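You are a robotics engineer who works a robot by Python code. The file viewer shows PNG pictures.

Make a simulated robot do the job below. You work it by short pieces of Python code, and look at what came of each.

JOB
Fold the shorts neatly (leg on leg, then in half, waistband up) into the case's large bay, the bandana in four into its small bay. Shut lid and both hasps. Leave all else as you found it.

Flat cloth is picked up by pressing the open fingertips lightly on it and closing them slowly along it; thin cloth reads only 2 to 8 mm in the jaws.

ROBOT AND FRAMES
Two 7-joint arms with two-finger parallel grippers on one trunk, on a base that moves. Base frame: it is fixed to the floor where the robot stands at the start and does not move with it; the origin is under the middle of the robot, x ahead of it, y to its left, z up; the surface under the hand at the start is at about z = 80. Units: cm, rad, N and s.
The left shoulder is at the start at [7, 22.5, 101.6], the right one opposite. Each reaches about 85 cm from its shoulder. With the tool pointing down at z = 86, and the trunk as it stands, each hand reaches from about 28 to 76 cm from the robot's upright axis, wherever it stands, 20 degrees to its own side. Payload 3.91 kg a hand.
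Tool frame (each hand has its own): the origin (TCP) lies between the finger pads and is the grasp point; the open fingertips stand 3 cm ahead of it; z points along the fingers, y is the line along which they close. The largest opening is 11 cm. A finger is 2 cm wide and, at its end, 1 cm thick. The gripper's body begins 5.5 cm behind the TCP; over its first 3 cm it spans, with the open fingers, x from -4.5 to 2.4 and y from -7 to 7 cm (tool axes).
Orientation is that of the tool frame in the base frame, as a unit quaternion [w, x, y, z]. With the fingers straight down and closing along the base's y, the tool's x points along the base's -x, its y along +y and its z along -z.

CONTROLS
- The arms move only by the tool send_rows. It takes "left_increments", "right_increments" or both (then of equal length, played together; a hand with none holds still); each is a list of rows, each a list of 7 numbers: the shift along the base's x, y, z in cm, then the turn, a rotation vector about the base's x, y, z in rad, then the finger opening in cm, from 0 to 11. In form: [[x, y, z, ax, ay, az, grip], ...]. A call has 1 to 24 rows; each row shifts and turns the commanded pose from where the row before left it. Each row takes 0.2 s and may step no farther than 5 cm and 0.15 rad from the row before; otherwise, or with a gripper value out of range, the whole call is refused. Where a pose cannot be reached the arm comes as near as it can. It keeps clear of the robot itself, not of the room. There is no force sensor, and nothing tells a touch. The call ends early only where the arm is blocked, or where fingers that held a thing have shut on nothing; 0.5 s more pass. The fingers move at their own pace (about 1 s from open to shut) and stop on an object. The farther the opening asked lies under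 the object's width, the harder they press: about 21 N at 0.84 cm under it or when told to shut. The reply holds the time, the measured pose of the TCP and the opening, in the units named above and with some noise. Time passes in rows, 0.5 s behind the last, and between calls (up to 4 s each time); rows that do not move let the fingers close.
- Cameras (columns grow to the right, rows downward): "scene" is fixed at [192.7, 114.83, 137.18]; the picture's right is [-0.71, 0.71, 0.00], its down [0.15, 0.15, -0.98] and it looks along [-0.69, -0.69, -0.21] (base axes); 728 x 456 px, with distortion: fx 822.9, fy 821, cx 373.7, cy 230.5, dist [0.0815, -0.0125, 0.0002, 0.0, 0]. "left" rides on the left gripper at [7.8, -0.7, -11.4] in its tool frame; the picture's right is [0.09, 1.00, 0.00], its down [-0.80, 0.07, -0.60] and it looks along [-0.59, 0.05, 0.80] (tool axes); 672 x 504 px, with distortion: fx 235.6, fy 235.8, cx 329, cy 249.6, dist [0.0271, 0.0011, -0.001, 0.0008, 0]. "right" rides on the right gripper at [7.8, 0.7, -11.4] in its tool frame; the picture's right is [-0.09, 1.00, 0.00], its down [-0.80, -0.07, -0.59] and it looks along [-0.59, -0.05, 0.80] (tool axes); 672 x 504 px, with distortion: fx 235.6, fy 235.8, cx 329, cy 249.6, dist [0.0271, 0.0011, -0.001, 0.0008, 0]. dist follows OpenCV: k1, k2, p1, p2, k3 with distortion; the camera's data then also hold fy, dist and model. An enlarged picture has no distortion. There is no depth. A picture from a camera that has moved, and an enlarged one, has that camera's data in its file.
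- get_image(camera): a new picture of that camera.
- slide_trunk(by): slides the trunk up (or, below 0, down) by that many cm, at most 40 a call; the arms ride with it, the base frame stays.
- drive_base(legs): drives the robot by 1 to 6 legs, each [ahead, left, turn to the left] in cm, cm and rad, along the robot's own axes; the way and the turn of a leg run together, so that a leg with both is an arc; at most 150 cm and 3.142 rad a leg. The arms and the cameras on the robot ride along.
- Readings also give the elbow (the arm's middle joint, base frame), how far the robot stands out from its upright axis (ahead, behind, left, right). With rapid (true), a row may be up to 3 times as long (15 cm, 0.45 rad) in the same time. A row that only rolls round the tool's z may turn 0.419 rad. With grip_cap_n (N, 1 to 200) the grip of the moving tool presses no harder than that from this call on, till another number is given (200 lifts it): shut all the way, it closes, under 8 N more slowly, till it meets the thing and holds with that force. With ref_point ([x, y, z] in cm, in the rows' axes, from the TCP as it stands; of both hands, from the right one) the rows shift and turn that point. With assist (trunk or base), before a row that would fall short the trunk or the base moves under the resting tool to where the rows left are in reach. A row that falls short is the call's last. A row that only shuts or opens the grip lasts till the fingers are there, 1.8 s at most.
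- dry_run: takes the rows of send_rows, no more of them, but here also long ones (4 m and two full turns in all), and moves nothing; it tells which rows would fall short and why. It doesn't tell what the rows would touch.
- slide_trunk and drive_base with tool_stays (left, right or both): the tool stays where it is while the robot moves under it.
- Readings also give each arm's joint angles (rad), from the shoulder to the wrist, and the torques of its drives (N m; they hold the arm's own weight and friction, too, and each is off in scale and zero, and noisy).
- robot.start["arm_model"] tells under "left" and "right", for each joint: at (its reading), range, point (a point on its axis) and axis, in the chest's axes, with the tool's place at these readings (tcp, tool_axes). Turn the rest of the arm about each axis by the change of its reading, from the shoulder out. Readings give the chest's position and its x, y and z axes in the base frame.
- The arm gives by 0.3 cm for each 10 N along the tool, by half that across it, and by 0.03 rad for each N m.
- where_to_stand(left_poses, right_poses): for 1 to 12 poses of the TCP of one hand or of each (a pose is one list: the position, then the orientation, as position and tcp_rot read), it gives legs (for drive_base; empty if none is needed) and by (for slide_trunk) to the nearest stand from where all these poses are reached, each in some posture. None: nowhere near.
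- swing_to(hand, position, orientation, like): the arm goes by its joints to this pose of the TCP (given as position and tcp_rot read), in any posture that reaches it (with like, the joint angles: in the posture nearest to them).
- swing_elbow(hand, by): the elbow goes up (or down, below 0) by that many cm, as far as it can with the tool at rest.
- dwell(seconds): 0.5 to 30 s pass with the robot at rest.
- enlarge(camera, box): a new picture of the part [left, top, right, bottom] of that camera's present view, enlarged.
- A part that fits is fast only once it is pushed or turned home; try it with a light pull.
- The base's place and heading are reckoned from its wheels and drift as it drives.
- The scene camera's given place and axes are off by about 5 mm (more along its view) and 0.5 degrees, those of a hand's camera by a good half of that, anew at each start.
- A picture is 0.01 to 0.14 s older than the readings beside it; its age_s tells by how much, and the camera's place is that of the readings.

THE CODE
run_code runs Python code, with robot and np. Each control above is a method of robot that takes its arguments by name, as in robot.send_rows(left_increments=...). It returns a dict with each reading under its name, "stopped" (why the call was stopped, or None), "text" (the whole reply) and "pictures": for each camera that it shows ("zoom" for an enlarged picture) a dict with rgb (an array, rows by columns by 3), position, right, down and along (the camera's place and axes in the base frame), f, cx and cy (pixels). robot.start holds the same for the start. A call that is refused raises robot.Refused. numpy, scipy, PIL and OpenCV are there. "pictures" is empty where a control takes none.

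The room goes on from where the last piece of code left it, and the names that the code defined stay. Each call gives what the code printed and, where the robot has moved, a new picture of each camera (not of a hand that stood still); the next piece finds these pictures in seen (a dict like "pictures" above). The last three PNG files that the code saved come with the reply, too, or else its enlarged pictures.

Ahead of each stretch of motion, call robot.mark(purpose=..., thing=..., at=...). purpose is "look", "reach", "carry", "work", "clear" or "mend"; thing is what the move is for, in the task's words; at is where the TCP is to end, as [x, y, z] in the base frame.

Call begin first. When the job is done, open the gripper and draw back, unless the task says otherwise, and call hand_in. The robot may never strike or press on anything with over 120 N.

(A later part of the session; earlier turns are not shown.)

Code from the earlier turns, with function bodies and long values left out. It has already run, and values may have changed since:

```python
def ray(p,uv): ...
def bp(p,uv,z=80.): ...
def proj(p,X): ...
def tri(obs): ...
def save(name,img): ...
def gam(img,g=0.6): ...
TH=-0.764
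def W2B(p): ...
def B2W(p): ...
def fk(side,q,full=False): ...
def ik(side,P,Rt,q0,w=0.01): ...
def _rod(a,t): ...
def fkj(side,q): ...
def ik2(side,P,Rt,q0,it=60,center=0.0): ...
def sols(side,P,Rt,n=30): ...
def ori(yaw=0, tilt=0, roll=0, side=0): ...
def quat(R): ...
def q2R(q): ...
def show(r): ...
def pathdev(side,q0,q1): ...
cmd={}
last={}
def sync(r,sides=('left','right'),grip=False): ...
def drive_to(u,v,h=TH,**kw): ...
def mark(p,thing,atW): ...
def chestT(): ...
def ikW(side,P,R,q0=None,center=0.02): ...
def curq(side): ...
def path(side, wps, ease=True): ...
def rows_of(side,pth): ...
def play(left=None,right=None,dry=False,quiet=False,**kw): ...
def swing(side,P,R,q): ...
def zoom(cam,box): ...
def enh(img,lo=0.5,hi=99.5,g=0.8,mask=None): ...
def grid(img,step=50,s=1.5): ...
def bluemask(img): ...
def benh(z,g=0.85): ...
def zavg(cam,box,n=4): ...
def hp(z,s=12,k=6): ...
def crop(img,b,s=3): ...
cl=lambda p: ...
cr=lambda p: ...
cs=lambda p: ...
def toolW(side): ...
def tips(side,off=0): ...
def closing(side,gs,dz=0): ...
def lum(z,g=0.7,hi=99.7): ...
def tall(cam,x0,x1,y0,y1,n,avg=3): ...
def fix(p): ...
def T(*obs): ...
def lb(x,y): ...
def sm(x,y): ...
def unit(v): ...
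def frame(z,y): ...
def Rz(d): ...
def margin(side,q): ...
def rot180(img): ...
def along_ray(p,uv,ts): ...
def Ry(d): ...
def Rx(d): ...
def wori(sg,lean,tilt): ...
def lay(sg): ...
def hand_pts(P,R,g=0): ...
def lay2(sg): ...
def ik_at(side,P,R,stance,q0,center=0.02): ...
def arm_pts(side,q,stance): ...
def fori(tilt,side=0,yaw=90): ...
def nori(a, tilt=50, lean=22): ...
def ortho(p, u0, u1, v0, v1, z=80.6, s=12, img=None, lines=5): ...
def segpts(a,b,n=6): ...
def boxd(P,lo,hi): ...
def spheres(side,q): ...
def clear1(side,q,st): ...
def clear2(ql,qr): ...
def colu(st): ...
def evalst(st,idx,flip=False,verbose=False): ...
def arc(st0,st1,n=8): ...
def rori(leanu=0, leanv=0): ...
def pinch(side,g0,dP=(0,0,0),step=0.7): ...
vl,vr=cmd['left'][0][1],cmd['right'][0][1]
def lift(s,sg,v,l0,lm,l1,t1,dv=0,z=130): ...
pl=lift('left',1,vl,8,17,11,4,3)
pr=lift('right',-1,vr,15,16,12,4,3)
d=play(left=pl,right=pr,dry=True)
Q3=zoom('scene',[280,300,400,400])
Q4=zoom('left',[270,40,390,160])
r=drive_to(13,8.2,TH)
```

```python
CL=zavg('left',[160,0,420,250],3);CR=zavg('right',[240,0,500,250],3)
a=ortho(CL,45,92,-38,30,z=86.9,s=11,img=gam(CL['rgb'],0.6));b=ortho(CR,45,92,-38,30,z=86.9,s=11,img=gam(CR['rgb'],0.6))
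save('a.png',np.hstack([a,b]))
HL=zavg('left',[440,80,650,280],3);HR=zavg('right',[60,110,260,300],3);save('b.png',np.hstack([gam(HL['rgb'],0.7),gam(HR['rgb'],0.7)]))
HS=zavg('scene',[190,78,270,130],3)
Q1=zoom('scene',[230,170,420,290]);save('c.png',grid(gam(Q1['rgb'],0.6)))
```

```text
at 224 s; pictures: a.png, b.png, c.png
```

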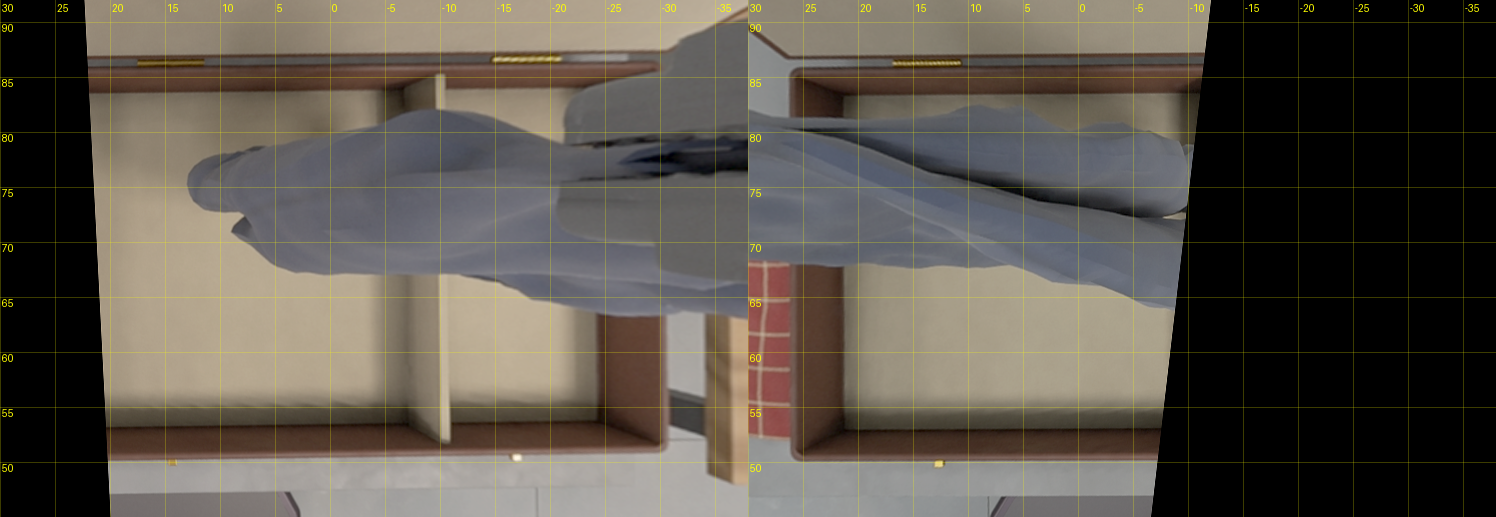

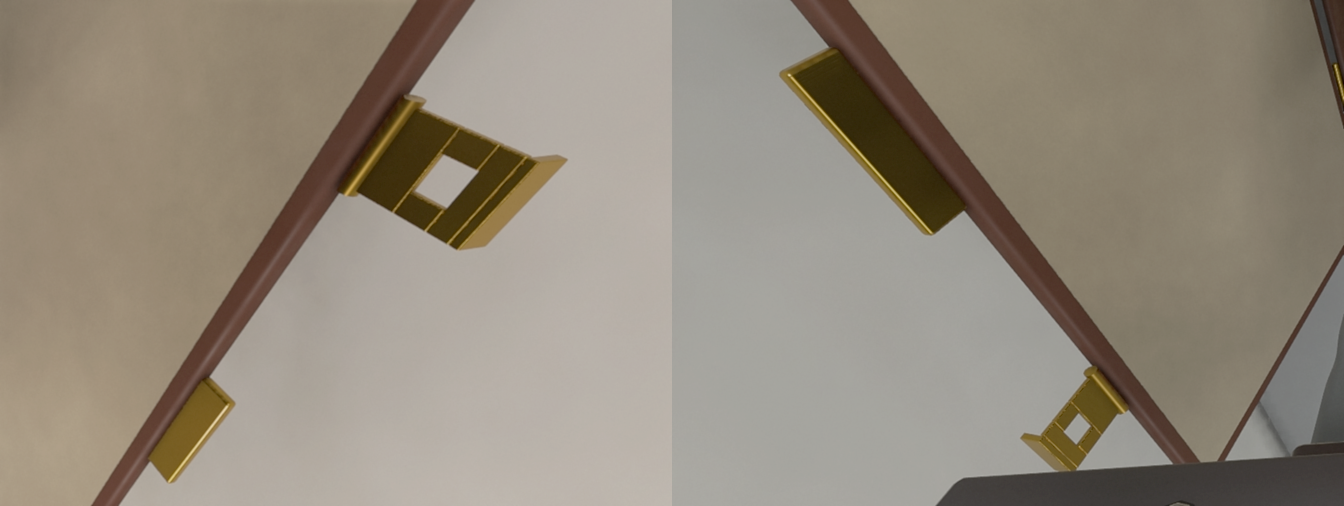

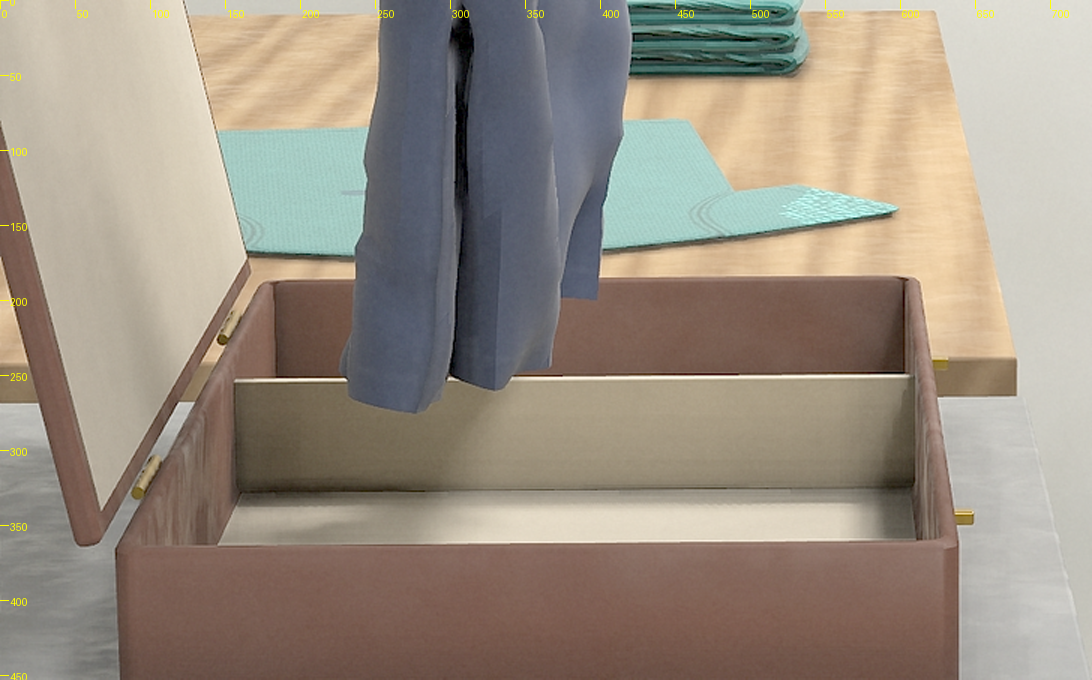

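```python
vl,vr=20.3,4.0;YC=0.6
def co(sg,lean,tilt): return Rz(YC)@wori(sg,lean,tilt)
def both(wps,ll=11,lr=12,g=None,dv=0):
    return (path('left',[(n,[u-0.08,vl+dv,z],co(1,ll,t),g) for n,u,z,t in wps]),path('right',[(n,[u+0.08,vr-dv,z],co(-1,lr,t),g) for n,u,z,t in wps]))
pl,pr=both([(10,61,135,3),(8,56.5,129.3,0)])
d=play(left=pl,right=pr,dry=True)
if 'every row' in d['text']:
    mark('carry','shorts',pr[-1][0]);r=play(left=pl,right=pr)
    Q1=zoom('scene',[240,170,430,290]);save('c.png',grid(gam(Q1['rgb'],0.6)))
```

```text
DRY: every row is in reach
left W [ 56.49  20.15 129.36] g 0.55 q [ 2.31  0.8  -2.08  2.02 -1.2   0.54  1.26]
right W [ 56.67   3.83 129.31] g 0.59 q [ 2.11  0.42 -1.84  1.84 -1.18  0.49  1.46]
robot [12.31  5.61] -0.783 chest z 143.68 t 228.3
left err [ 0.07 -0.15  0.06] [-0. -0. -0.]
right err [ 0.09 -0.17  0.01] [ 0.   -0.01 -0.  ]
at 229 s; pictures: scene, right, left, c.png
```

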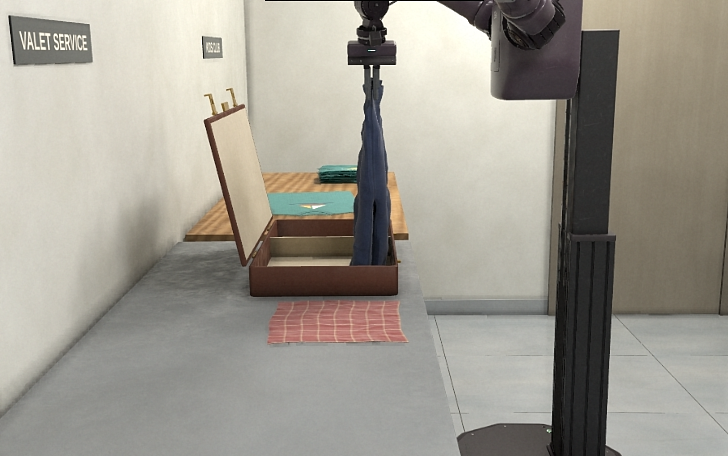

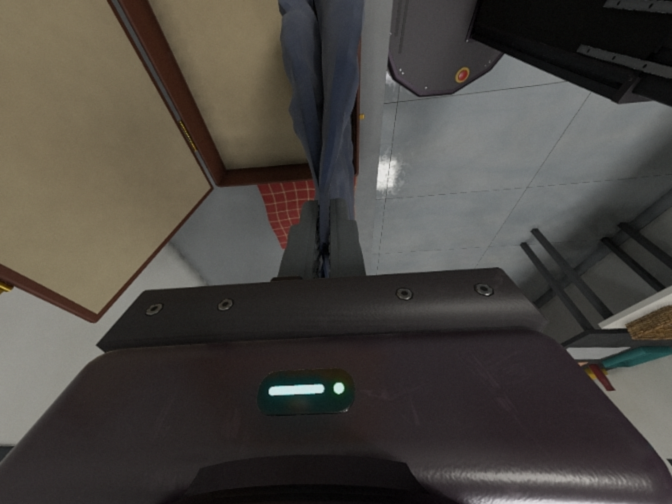

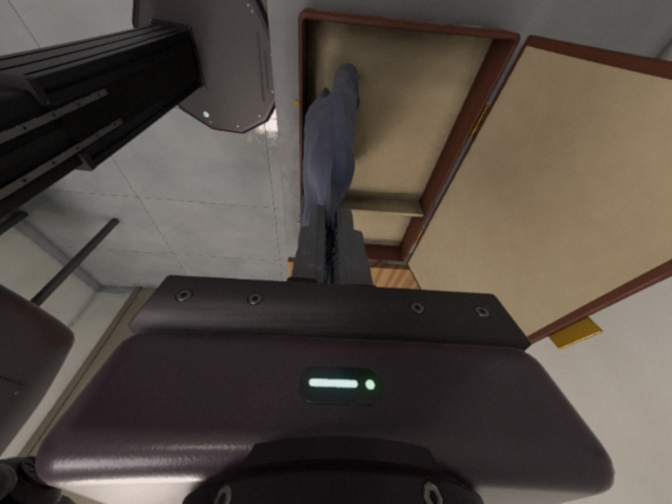

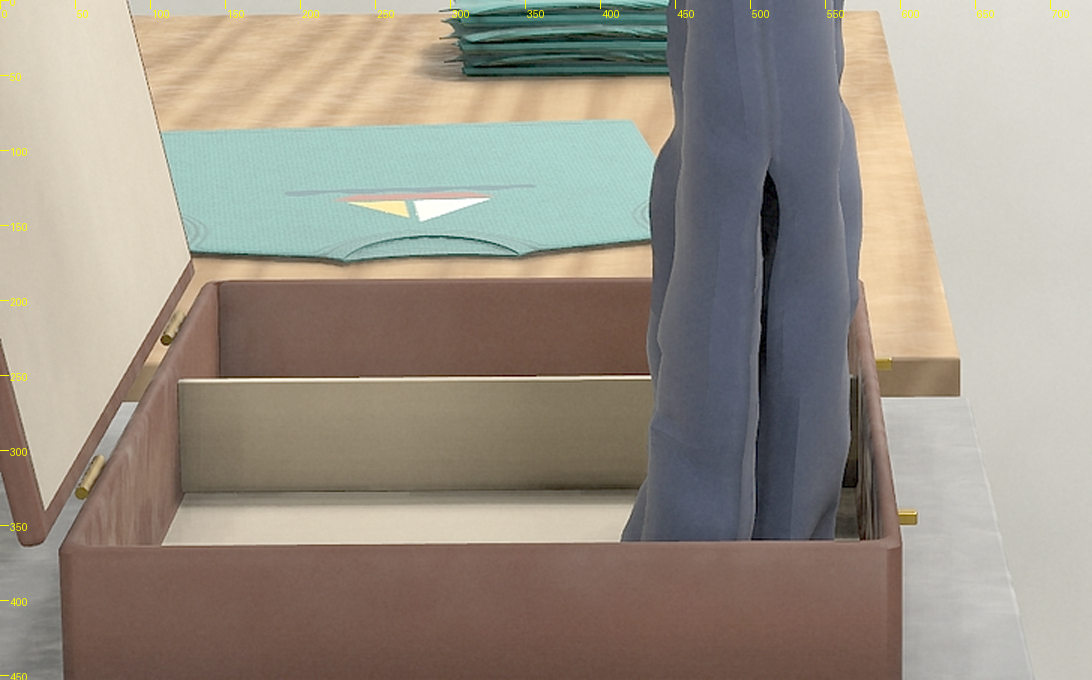

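```python
pl,pr=both([(3,55.3,127.2,0),(6,61.5,124.3,0),(6,69.5,116.3,2),(8,79.3,104.5,8)])
d=play(left=pl,right=pr,dry=True)
if 'every row' in d['text']:
    mark('work','shorts',pr[-1][0]);r=play(left=pl,right=pr)
    Q1=zoom('scene',[230,170,420,290]);save('c.png',grid(gam(Q1['rgb'],0.6)))
```

```text
DRY: every row is in reach
left W [ 79.22  20.19 104.47] g 0.55 q [ 1.56  0.26 -2.2   0.84 -0.81  0.43  0.81]
right W [ 79.75   4.02 104.45] g 0.59 q [ 1.44 -0.21 -2.37  0.4  -0.76  0.66  0.96]
robot [12.31  5.61] -0.783 chest z 143.75 t 235.3
left err [ 0.   -0.11 -0.03] [ 0.  0. -0.]
right err [ 0.37  0.02 -0.05] [-0.  0.  0.]
at 236 s; pictures: scene, right, left, c.png
```

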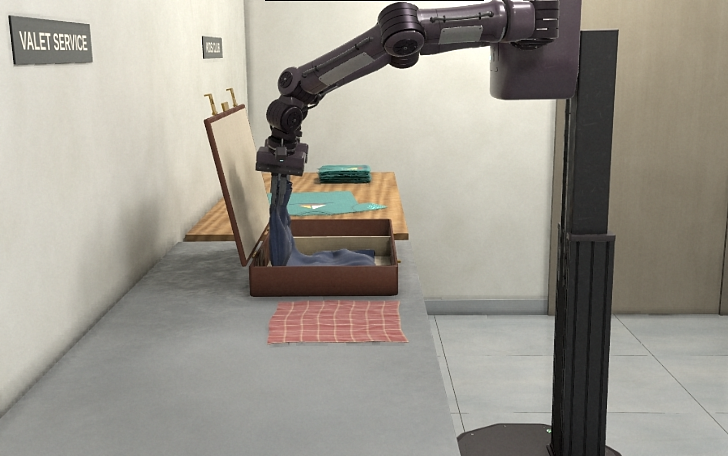

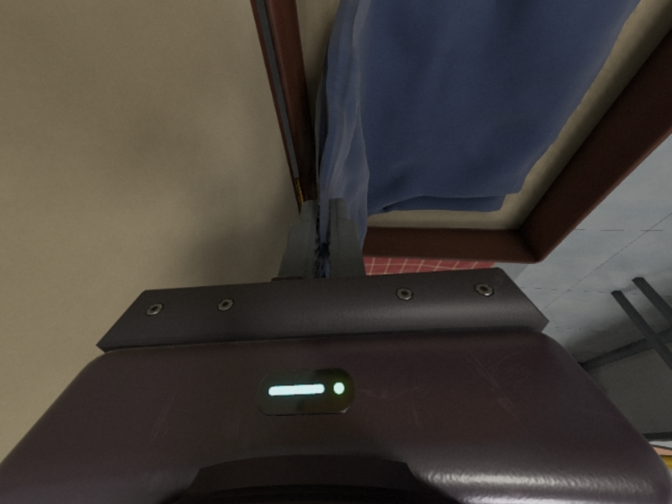

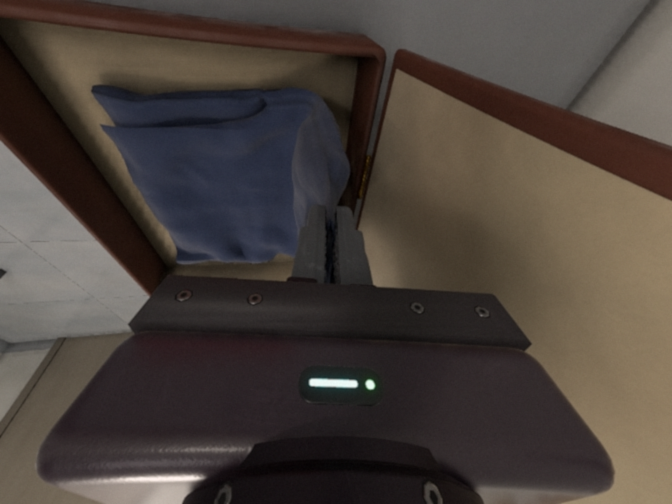

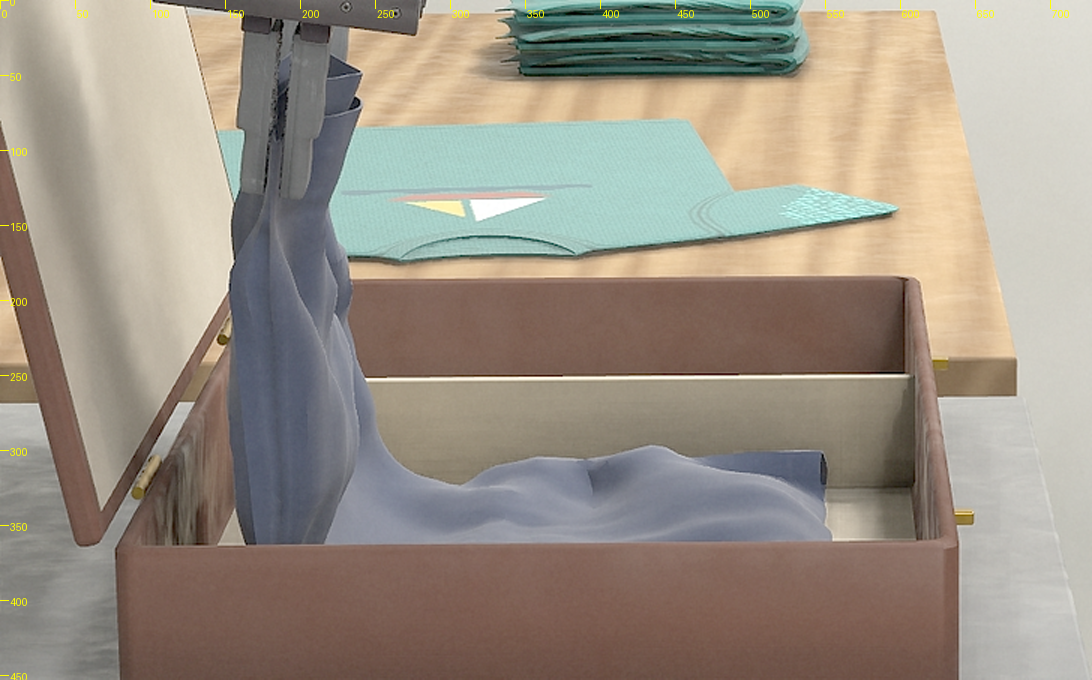

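```python
CL=zavg('left',[0,0,400,290],3);CR=zavg('right',[280,0,672,290],3)
a=ortho(CL,48,88,-14,28,z=82,s=16,img=gam(CL['rgb'],0.6));b=ortho(CR,48,88,-14,28,z=82,s=16,img=gam(CR['rgb'],0.6))
save('a.png',np.hstack([a,b]))
z=zavg('left',[80,70,370,280],3);save('b.png',grid(lum(z,0.8)))
```

```text
at 236 s; pictures: a.png, b.png
```

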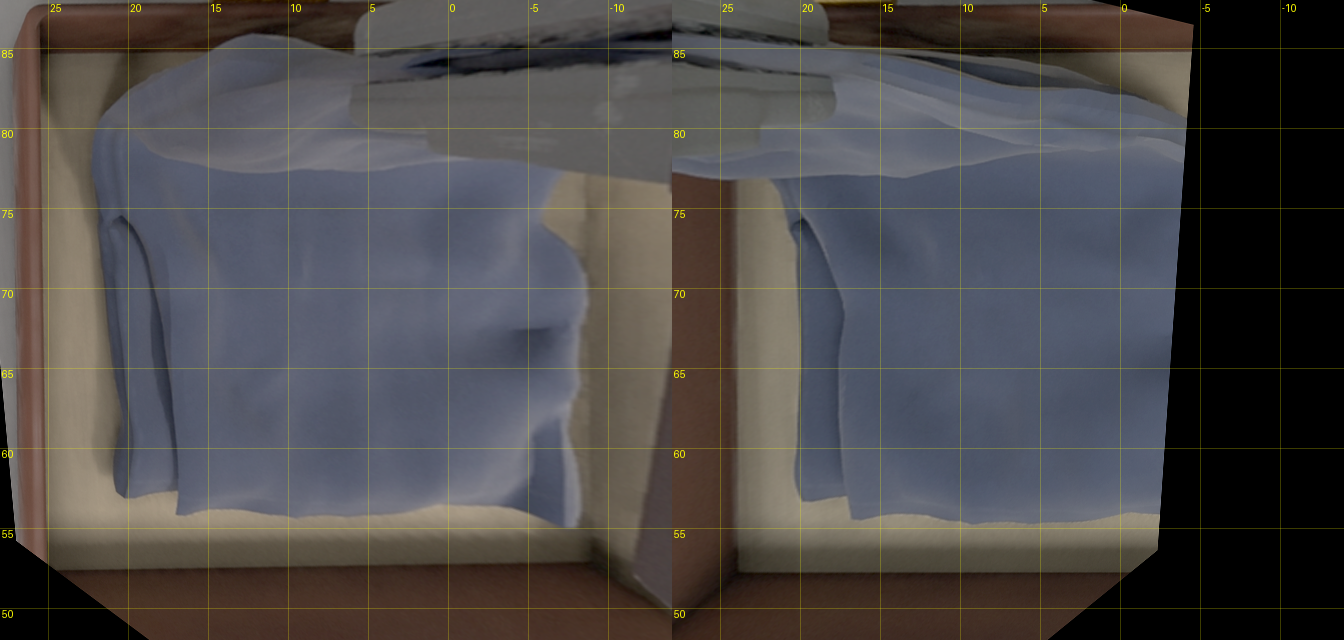

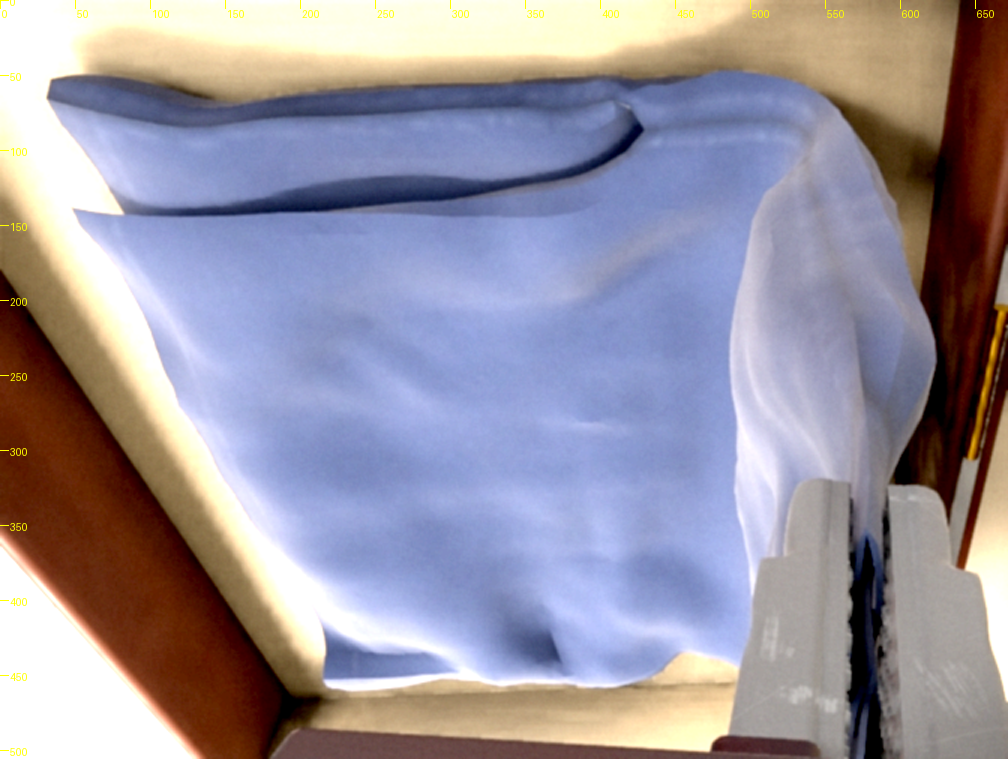

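```python
pl,pr=both([(8,70,99.5,14),(6,62,92,24),(5,58.3,87.2,30)])
for p in (pl[-1],pr[-1]):
    H=hand_pts(p[0],p[1],3);print(H[:4,2].min(),H[4:12][np.argsort(H[4:12,2])[:2]],H[12:].min(0))
d=play(left=pl,right=pr,dry=True)
if 'every row' in d['text']:
    mark('work','shorts',pr[-1][0]);r=play(left=pl,right=pr)
    Q1=zoom('scene',[230,180,420,300]);save('c.png',grid(gam(Q1['rgb'],0.6)))
```

```text
83.2344123290002 [[49.65 23.62 87.98]
 [49.06 16.84 89.12]] [50.38 27.73 92.57]
83.22864118134922 [[49.91  0.42 87.93]
 [49.13  7.16 89.17]] [50.79 -8.45 92.4 ]
DRY: every row is in reach
left W [58.21 20.14 87.18] g 0.55 q [ 1.06  0.69 -2.15  1.57 -0.05 -0.58  0.51]
right W [58.35  3.78 87.28] g 0.59 q [ 1.12  0.28 -2.21  1.42 -0.23 -0.64  0.81]
robot [12.31  5.61] -0.783 chest z 143.67 t 240.6
left err [-0.01 -0.16 -0.02] [ 0. -0.  0.]
right err [-0.03 -0.22  0.08] [-0. -0. -0.]
at 241 s; pictures: scene, right, left, c.png
```

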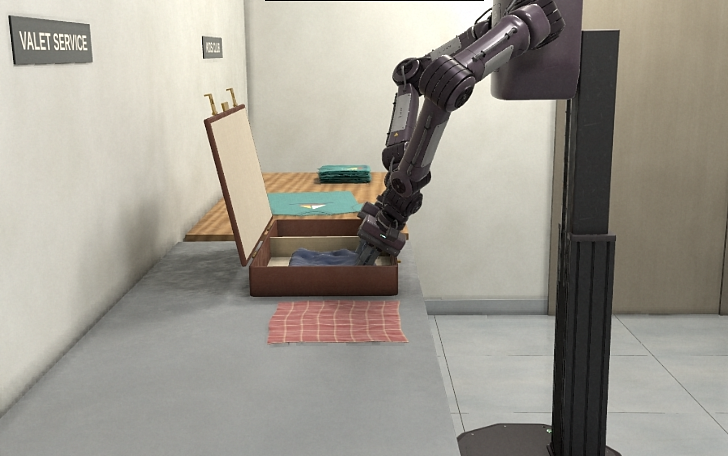

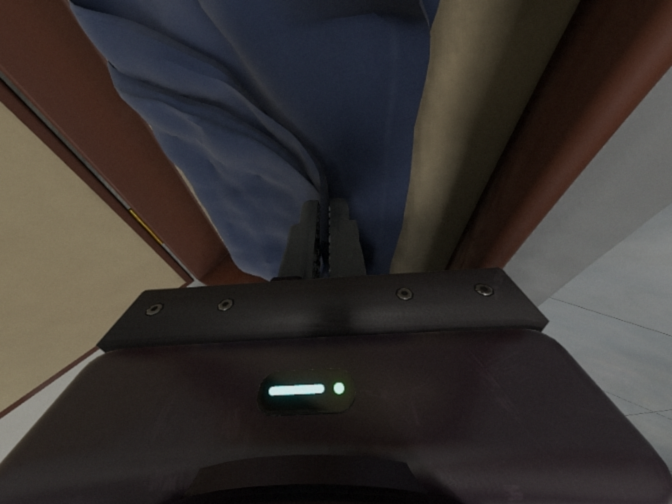

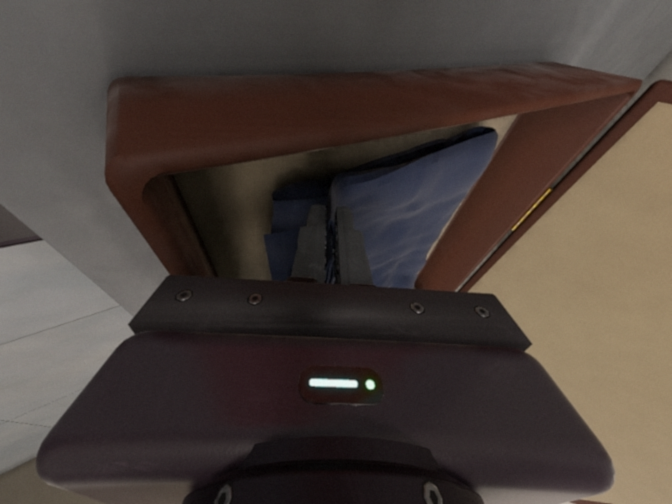

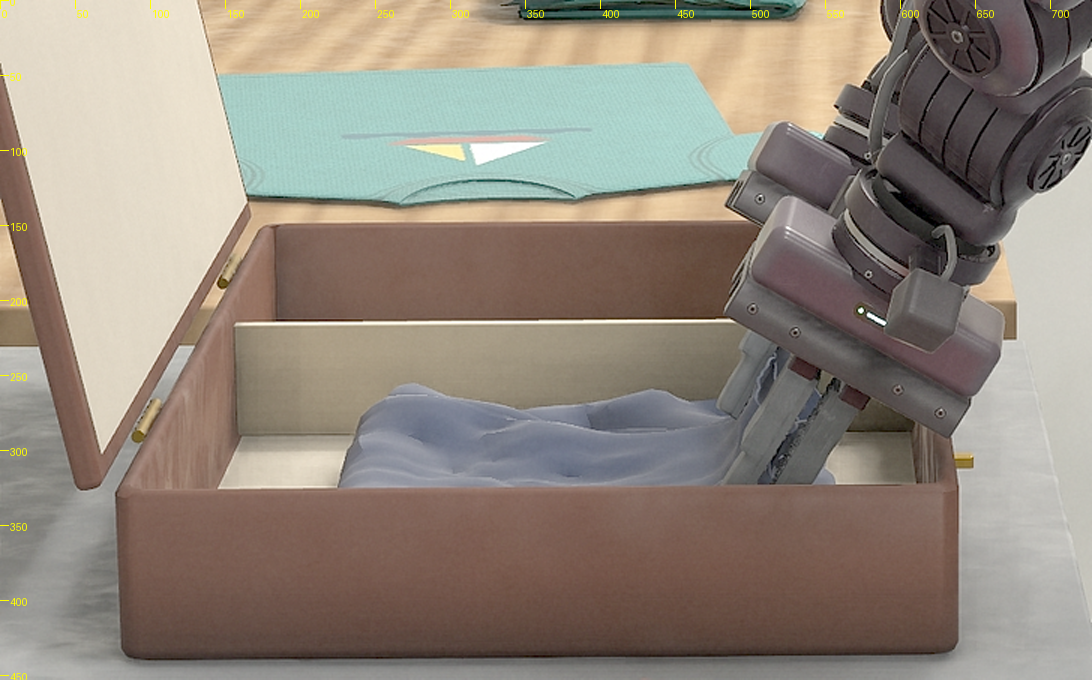

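```python
P,R,_=cmd['left'];P2,R2,_=cmd['right']
pl=path('left',[(4,P-4.5*R[:,2]+[-0.6,0,0],R,2.8),(10,[64,26,108],co(1,8,5),5)]);pr=path('right',[(4,P2-4.5*R2[:,2]+[-0.6,0,0],R2,2.8),(10,[64,-4,108],co(-1,5,5),5)])
d=play(left=[(P,R,2.8)]+pl,right=[(P2,R2,2.8)]+pr,dry=True)
if 'every row' in d['text']:
    mark('clear','shorts',pr[-1][0]);r=play(left=[(P,R,2.8)],right=[(P2,R2,2.8)],quiet=True);r=play(left=pl,right=pr)
    CL=zavg('left',[180,0,520,280],3);CR=zavg('right',[150,0,490,280],3)
    a=ortho(CL,48,88,-14,28,z=83,s=16,img=gam(CL['rgb'],0.6));b=ortho(CR,48,88,-14,28,z=83,s=16,img=gam(CR['rgb'],0.6))
    save('a.png',np.hstack([a,b]))
    Q1=zoom('scene',[240,205,410,300]);save('c.png',grid(gam(Q1['rgb'],0.6)))
```

```text
DRY: every row is in reach
left W [ 64.    25.93 107.99] g 5.04 q [ 1.56  0.84 -1.87  1.66 -1.1  -0.01  0.84]
right W [ 64.01  -4.09 107.92] g 5.0 q [ 1.55  0.48 -1.84  1.54 -1.16 -0.05  1.03]
robot [12.31  5.61] -0.783 chest z 143.68 t 245.5
left err [-0.   -0.07 -0.01] [-0.  0. -0.]
right err [ 0.01 -0.09 -0.08] [ 0. -0. -0.]
at 245 s; pictures: scene, right, left, a.png, c.png
```

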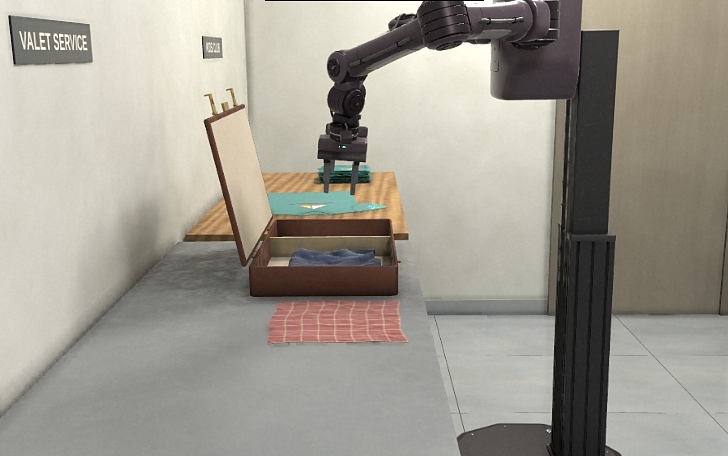

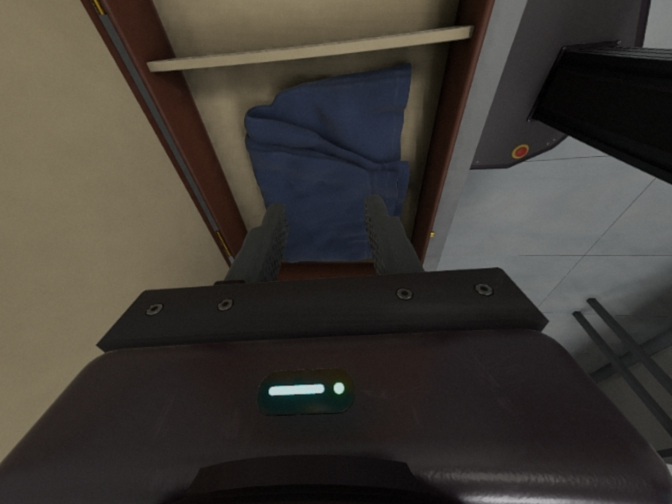

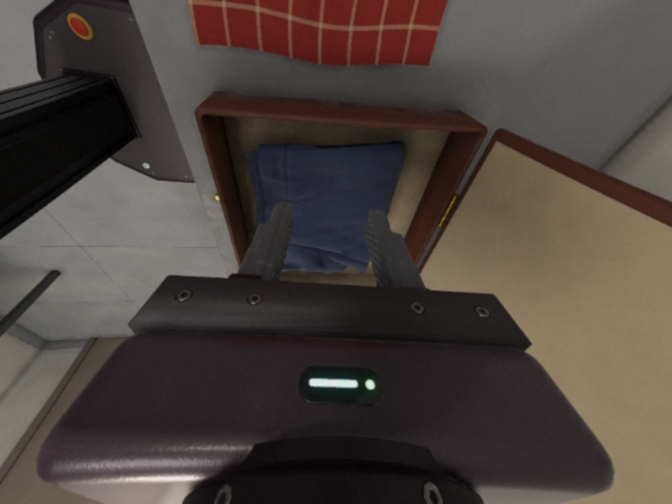

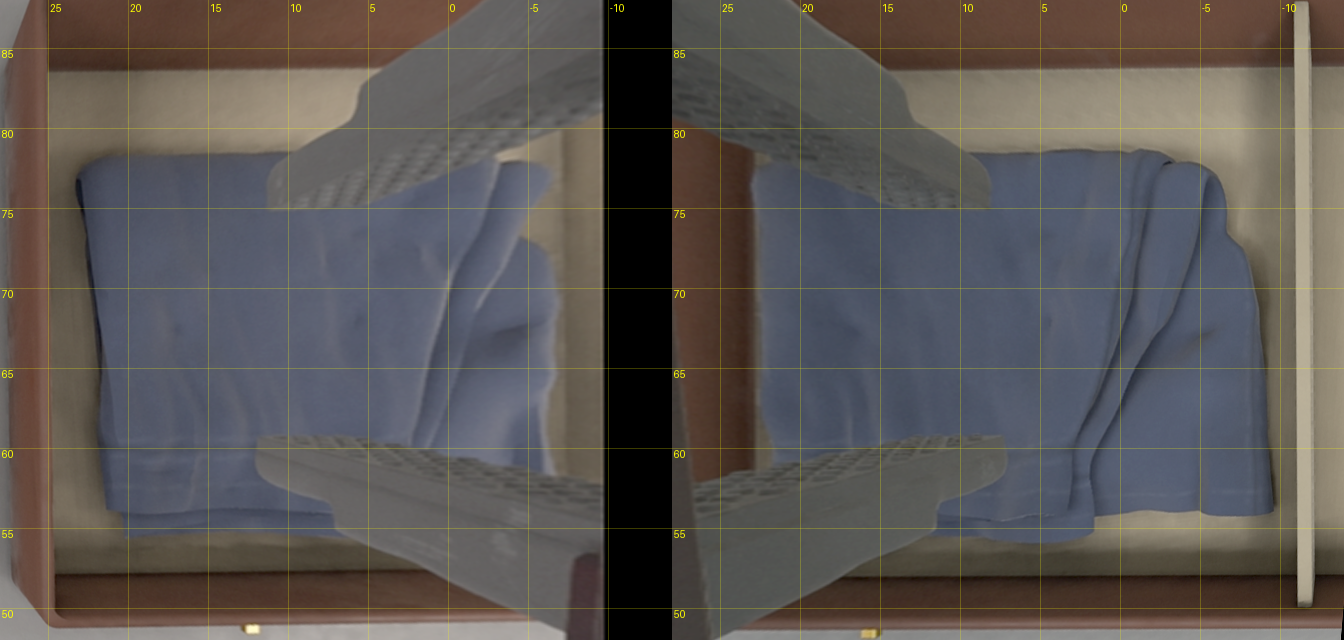

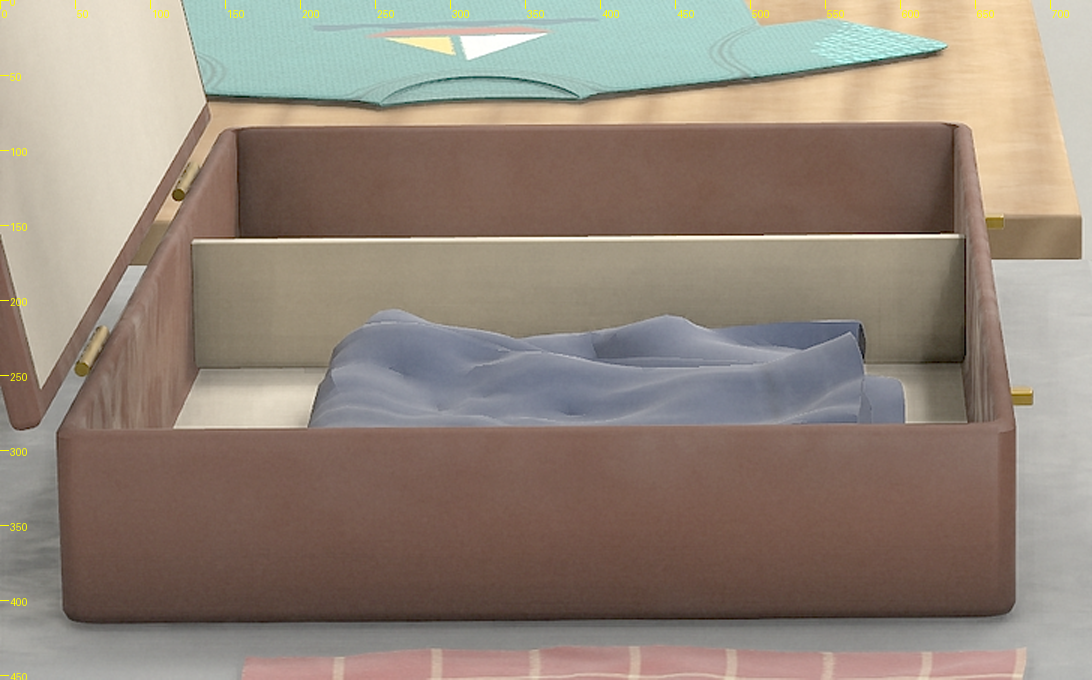

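```python
print('corner A height',T((Q1,(567,222)),(CR,proj(CR,W2B([55.6,3.3,83]))[0])))
mark('reach','bandana',[74,33,108])
r=drive_to(22,43.5,TH)
BL=zavg('left',[160,0,520,285],3);BR=zavg('right',[140,0,500,285],3)
a=ortho(BL,42,86,22,66,z=80.1,s=15,img=gam(BL['rgb'],0.7));b=ortho(BR,42,86,22,66,z=80.1,s=15,img=gam(BR['rgb'],0.7))
save('a.png',np.hstack([a,b]))
```

```text
corner A height (array([56.1 ,  2.14, 85.56]), [0.02, 0.02])
left W [ 73.33  63.63 107.96] g 5.04 q [ 1.56  0.84 -1.87  1.66 -1.1  -0.01  0.84]
right W [ 73.96  33.65 107.94] g 5.0 q [ 1.55  0.47 -1.84  1.54 -1.16 -0.05  1.03]
robot [21.9  42.34] -0.765 chest z 143.68 t 248.6
at 249 s; pictures: scene, right, left, a.png
```

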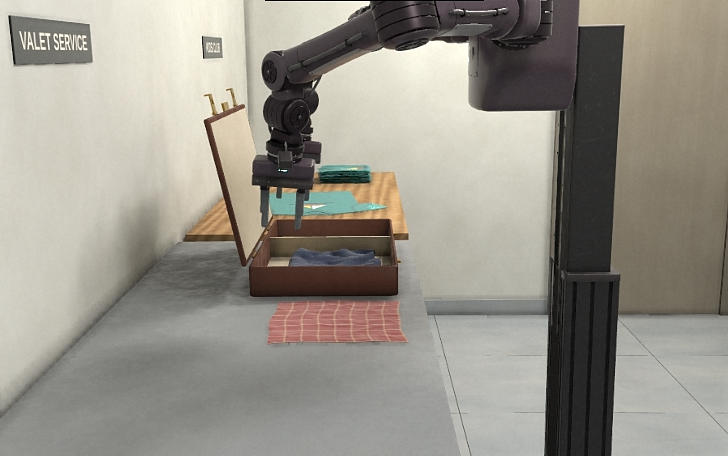

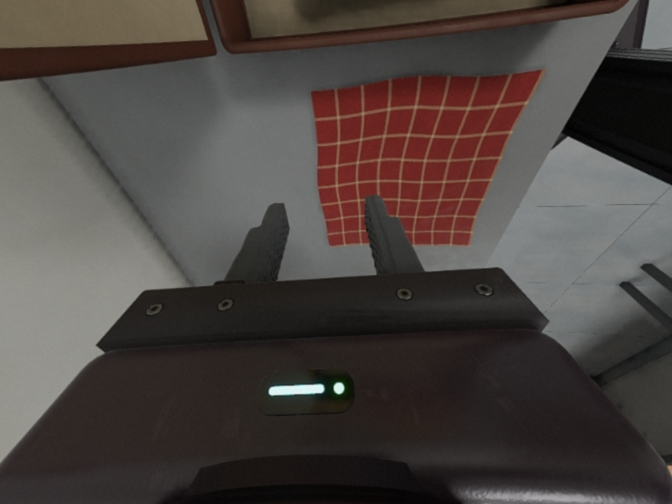

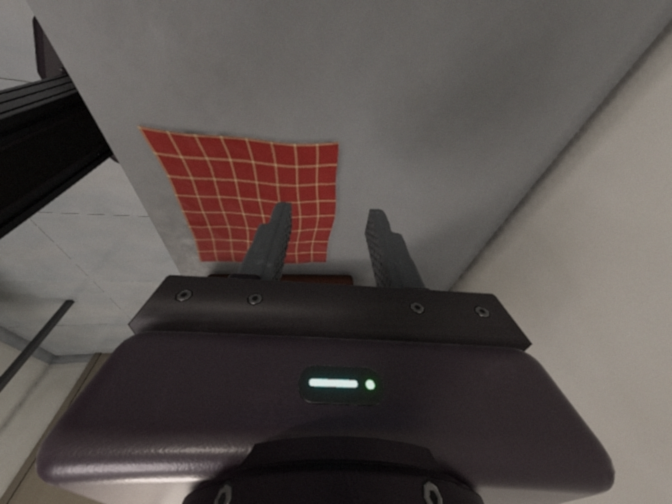

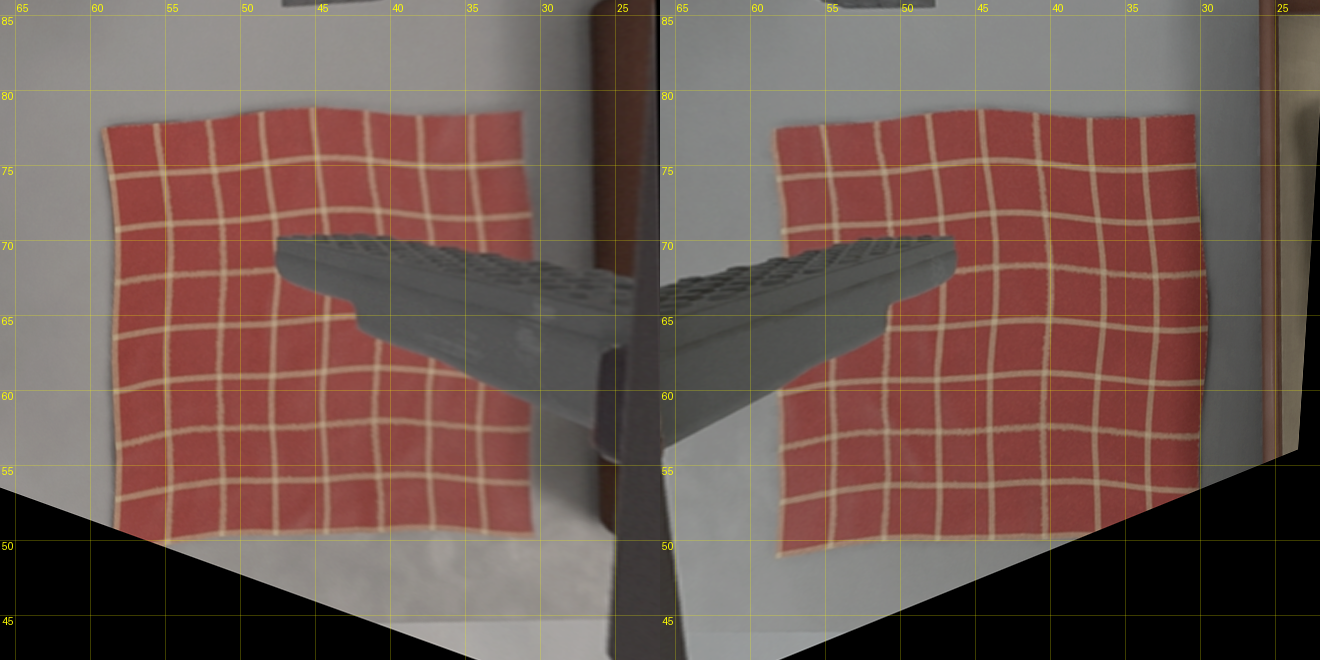

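```python
mark('reach','bandana',[77.3,32.6,83])
r=robot.slide_trunk(by=-8);sync(r)
YB=1.5
def bo(sg,tilt,lean=0): return Rz(YB)@wori(sg,lean,tilt)
PLb=np.array([76.45,57.0,82.9]);PRb=np.array([77.3,32.6,82.9])
pl=path('left',[(6,PLb+[0,0,3],bo(1,-1.5),4),(3,PLb,None,4)]);pr=path('right',[(6,PRb+[0,0,3],bo(-1,-1.5),4),(3,PRb,None,4)])
d=play(left=pl,right=pr,dry=True)
if 'every row' in d['text']:
    r=play(left=pl,right=pr);print(last['left_joint torques'],last['right_joint torques'])
    a=zavg('left',[240,140,420,280],2);b=zavg('right',[235,140,415,280],2);save('a.png',np.hstack([gam(a['rgb'],0.6),gam(b['rgb'],0.6)]))
```

```text
DRY: every row is in reach
left W [76.56 56.89 83.14] g 4.05 q [ 1.24  0.24 -1.97  0.88 -1.01  0.05  0.74]
right W [77.35 32.64 82.94] g 3.99 q [ 1.23  0.07 -2.01  0.7  -1.02  0.12  0.72]
robot [21.91 42.35] -0.765 chest z 135.57 t 252.3
left err [ 0.11 -0.11  0.24] [ 0. -0.  0.]
right err [0.05 0.04 0.04] [ 0. -0. -0.]
[14.94, -1.99, 3.78, 0.22, -0.2, 0.29, 0.17] [25.1, -0.67, 2.78, -1.41, -0.08, 0.04, -0.05]
at 252 s; pictures: scene, right, left, a.png
```

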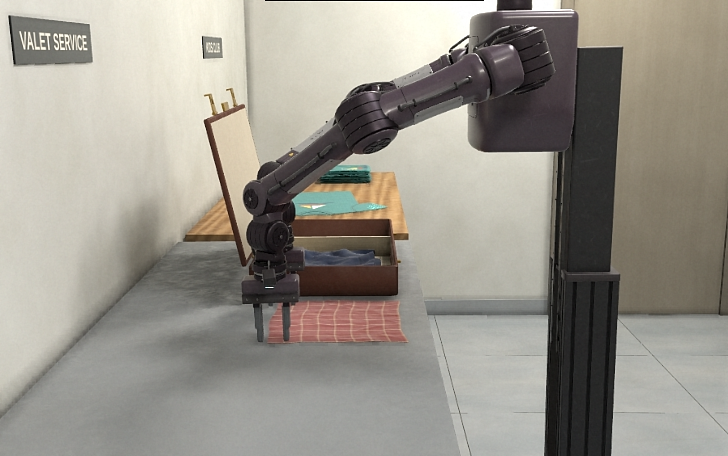

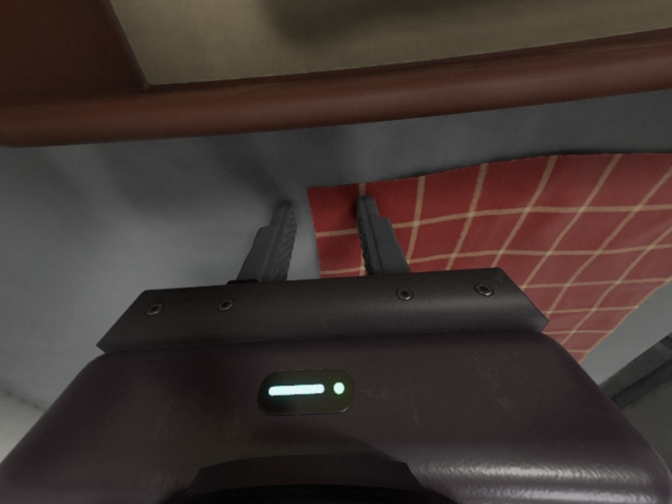

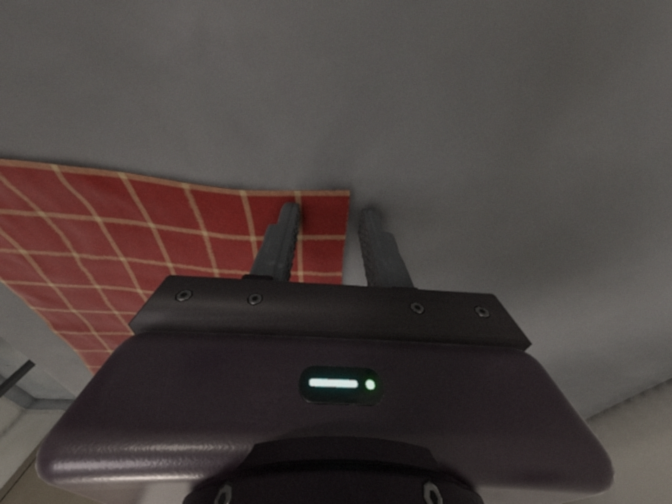

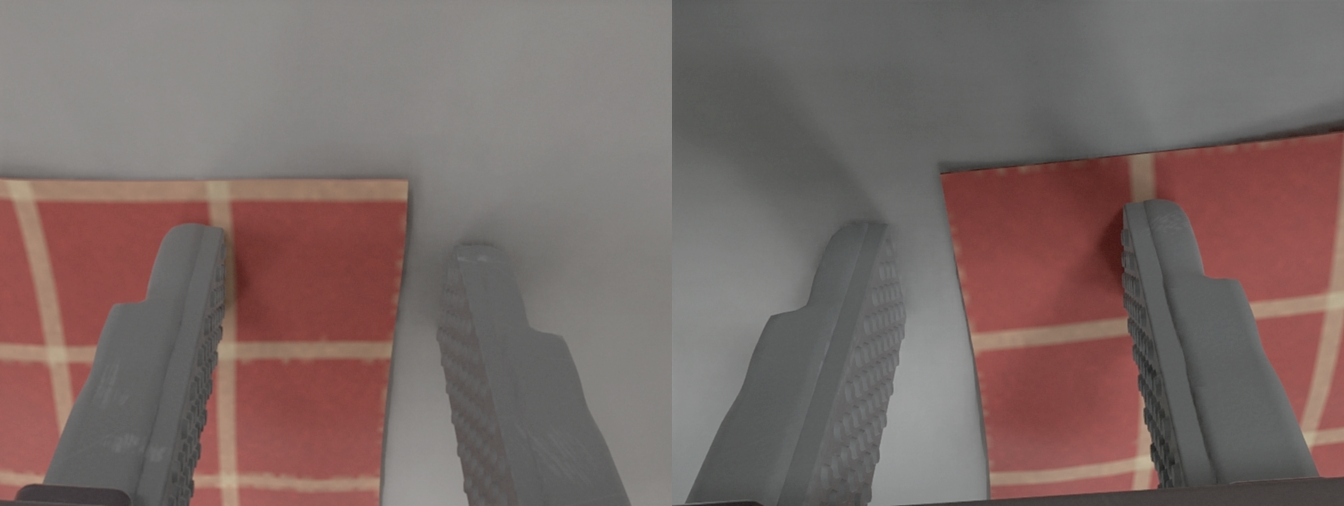

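```python
cmd_l=pinch('left',4,(0,0,0.0),0.5);cmd_r=pinch('right',4,(0,0,0.0),0.5)
n=len(cmd_l)
cmd_l=[(p+np.array([0.03*(i+1),0,0.09]),R,g) for i,(p,R,g) in enumerate(cmd_l)];cmd_r=[(p+np.array([0.03*(i+1),0,-0.09]),R,g) for i,(p,R,g) in enumerate(cmd_r)]
r=play(left=cmd_l,right=cmd_r)
a=zavg('left',[240,140,420,280],2);b=zavg('right',[235,140,415,280],2);save('a.png',np.hstack([gam(a['rgb'],0.6),gam(b['rgb'],0.6)]))
Q1=zoom('scene',[230,290,350,365]);save('c.png',gam(Q1['rgb'],0.7))
```

```text
left W [76.75 56.86 83.17] g 0.21 q [ 1.24  0.23 -1.97  0.85 -1.02  0.07  0.73]
right W [77.57 32.68 82.97] g 0.21 q [ 1.22  0.05 -2.02  0.67 -1.03  0.14  0.7 ]
robot [21.91 42.35] -0.765 chest z 135.55 t 256.2
left err [ 0.06 -0.14  0.18] [ 0. -0.  0.]
right err [0.03 0.08 0.16] [-0.  0.  0.]
at 256 s; pictures: scene, right, left, a.png, c.png
```

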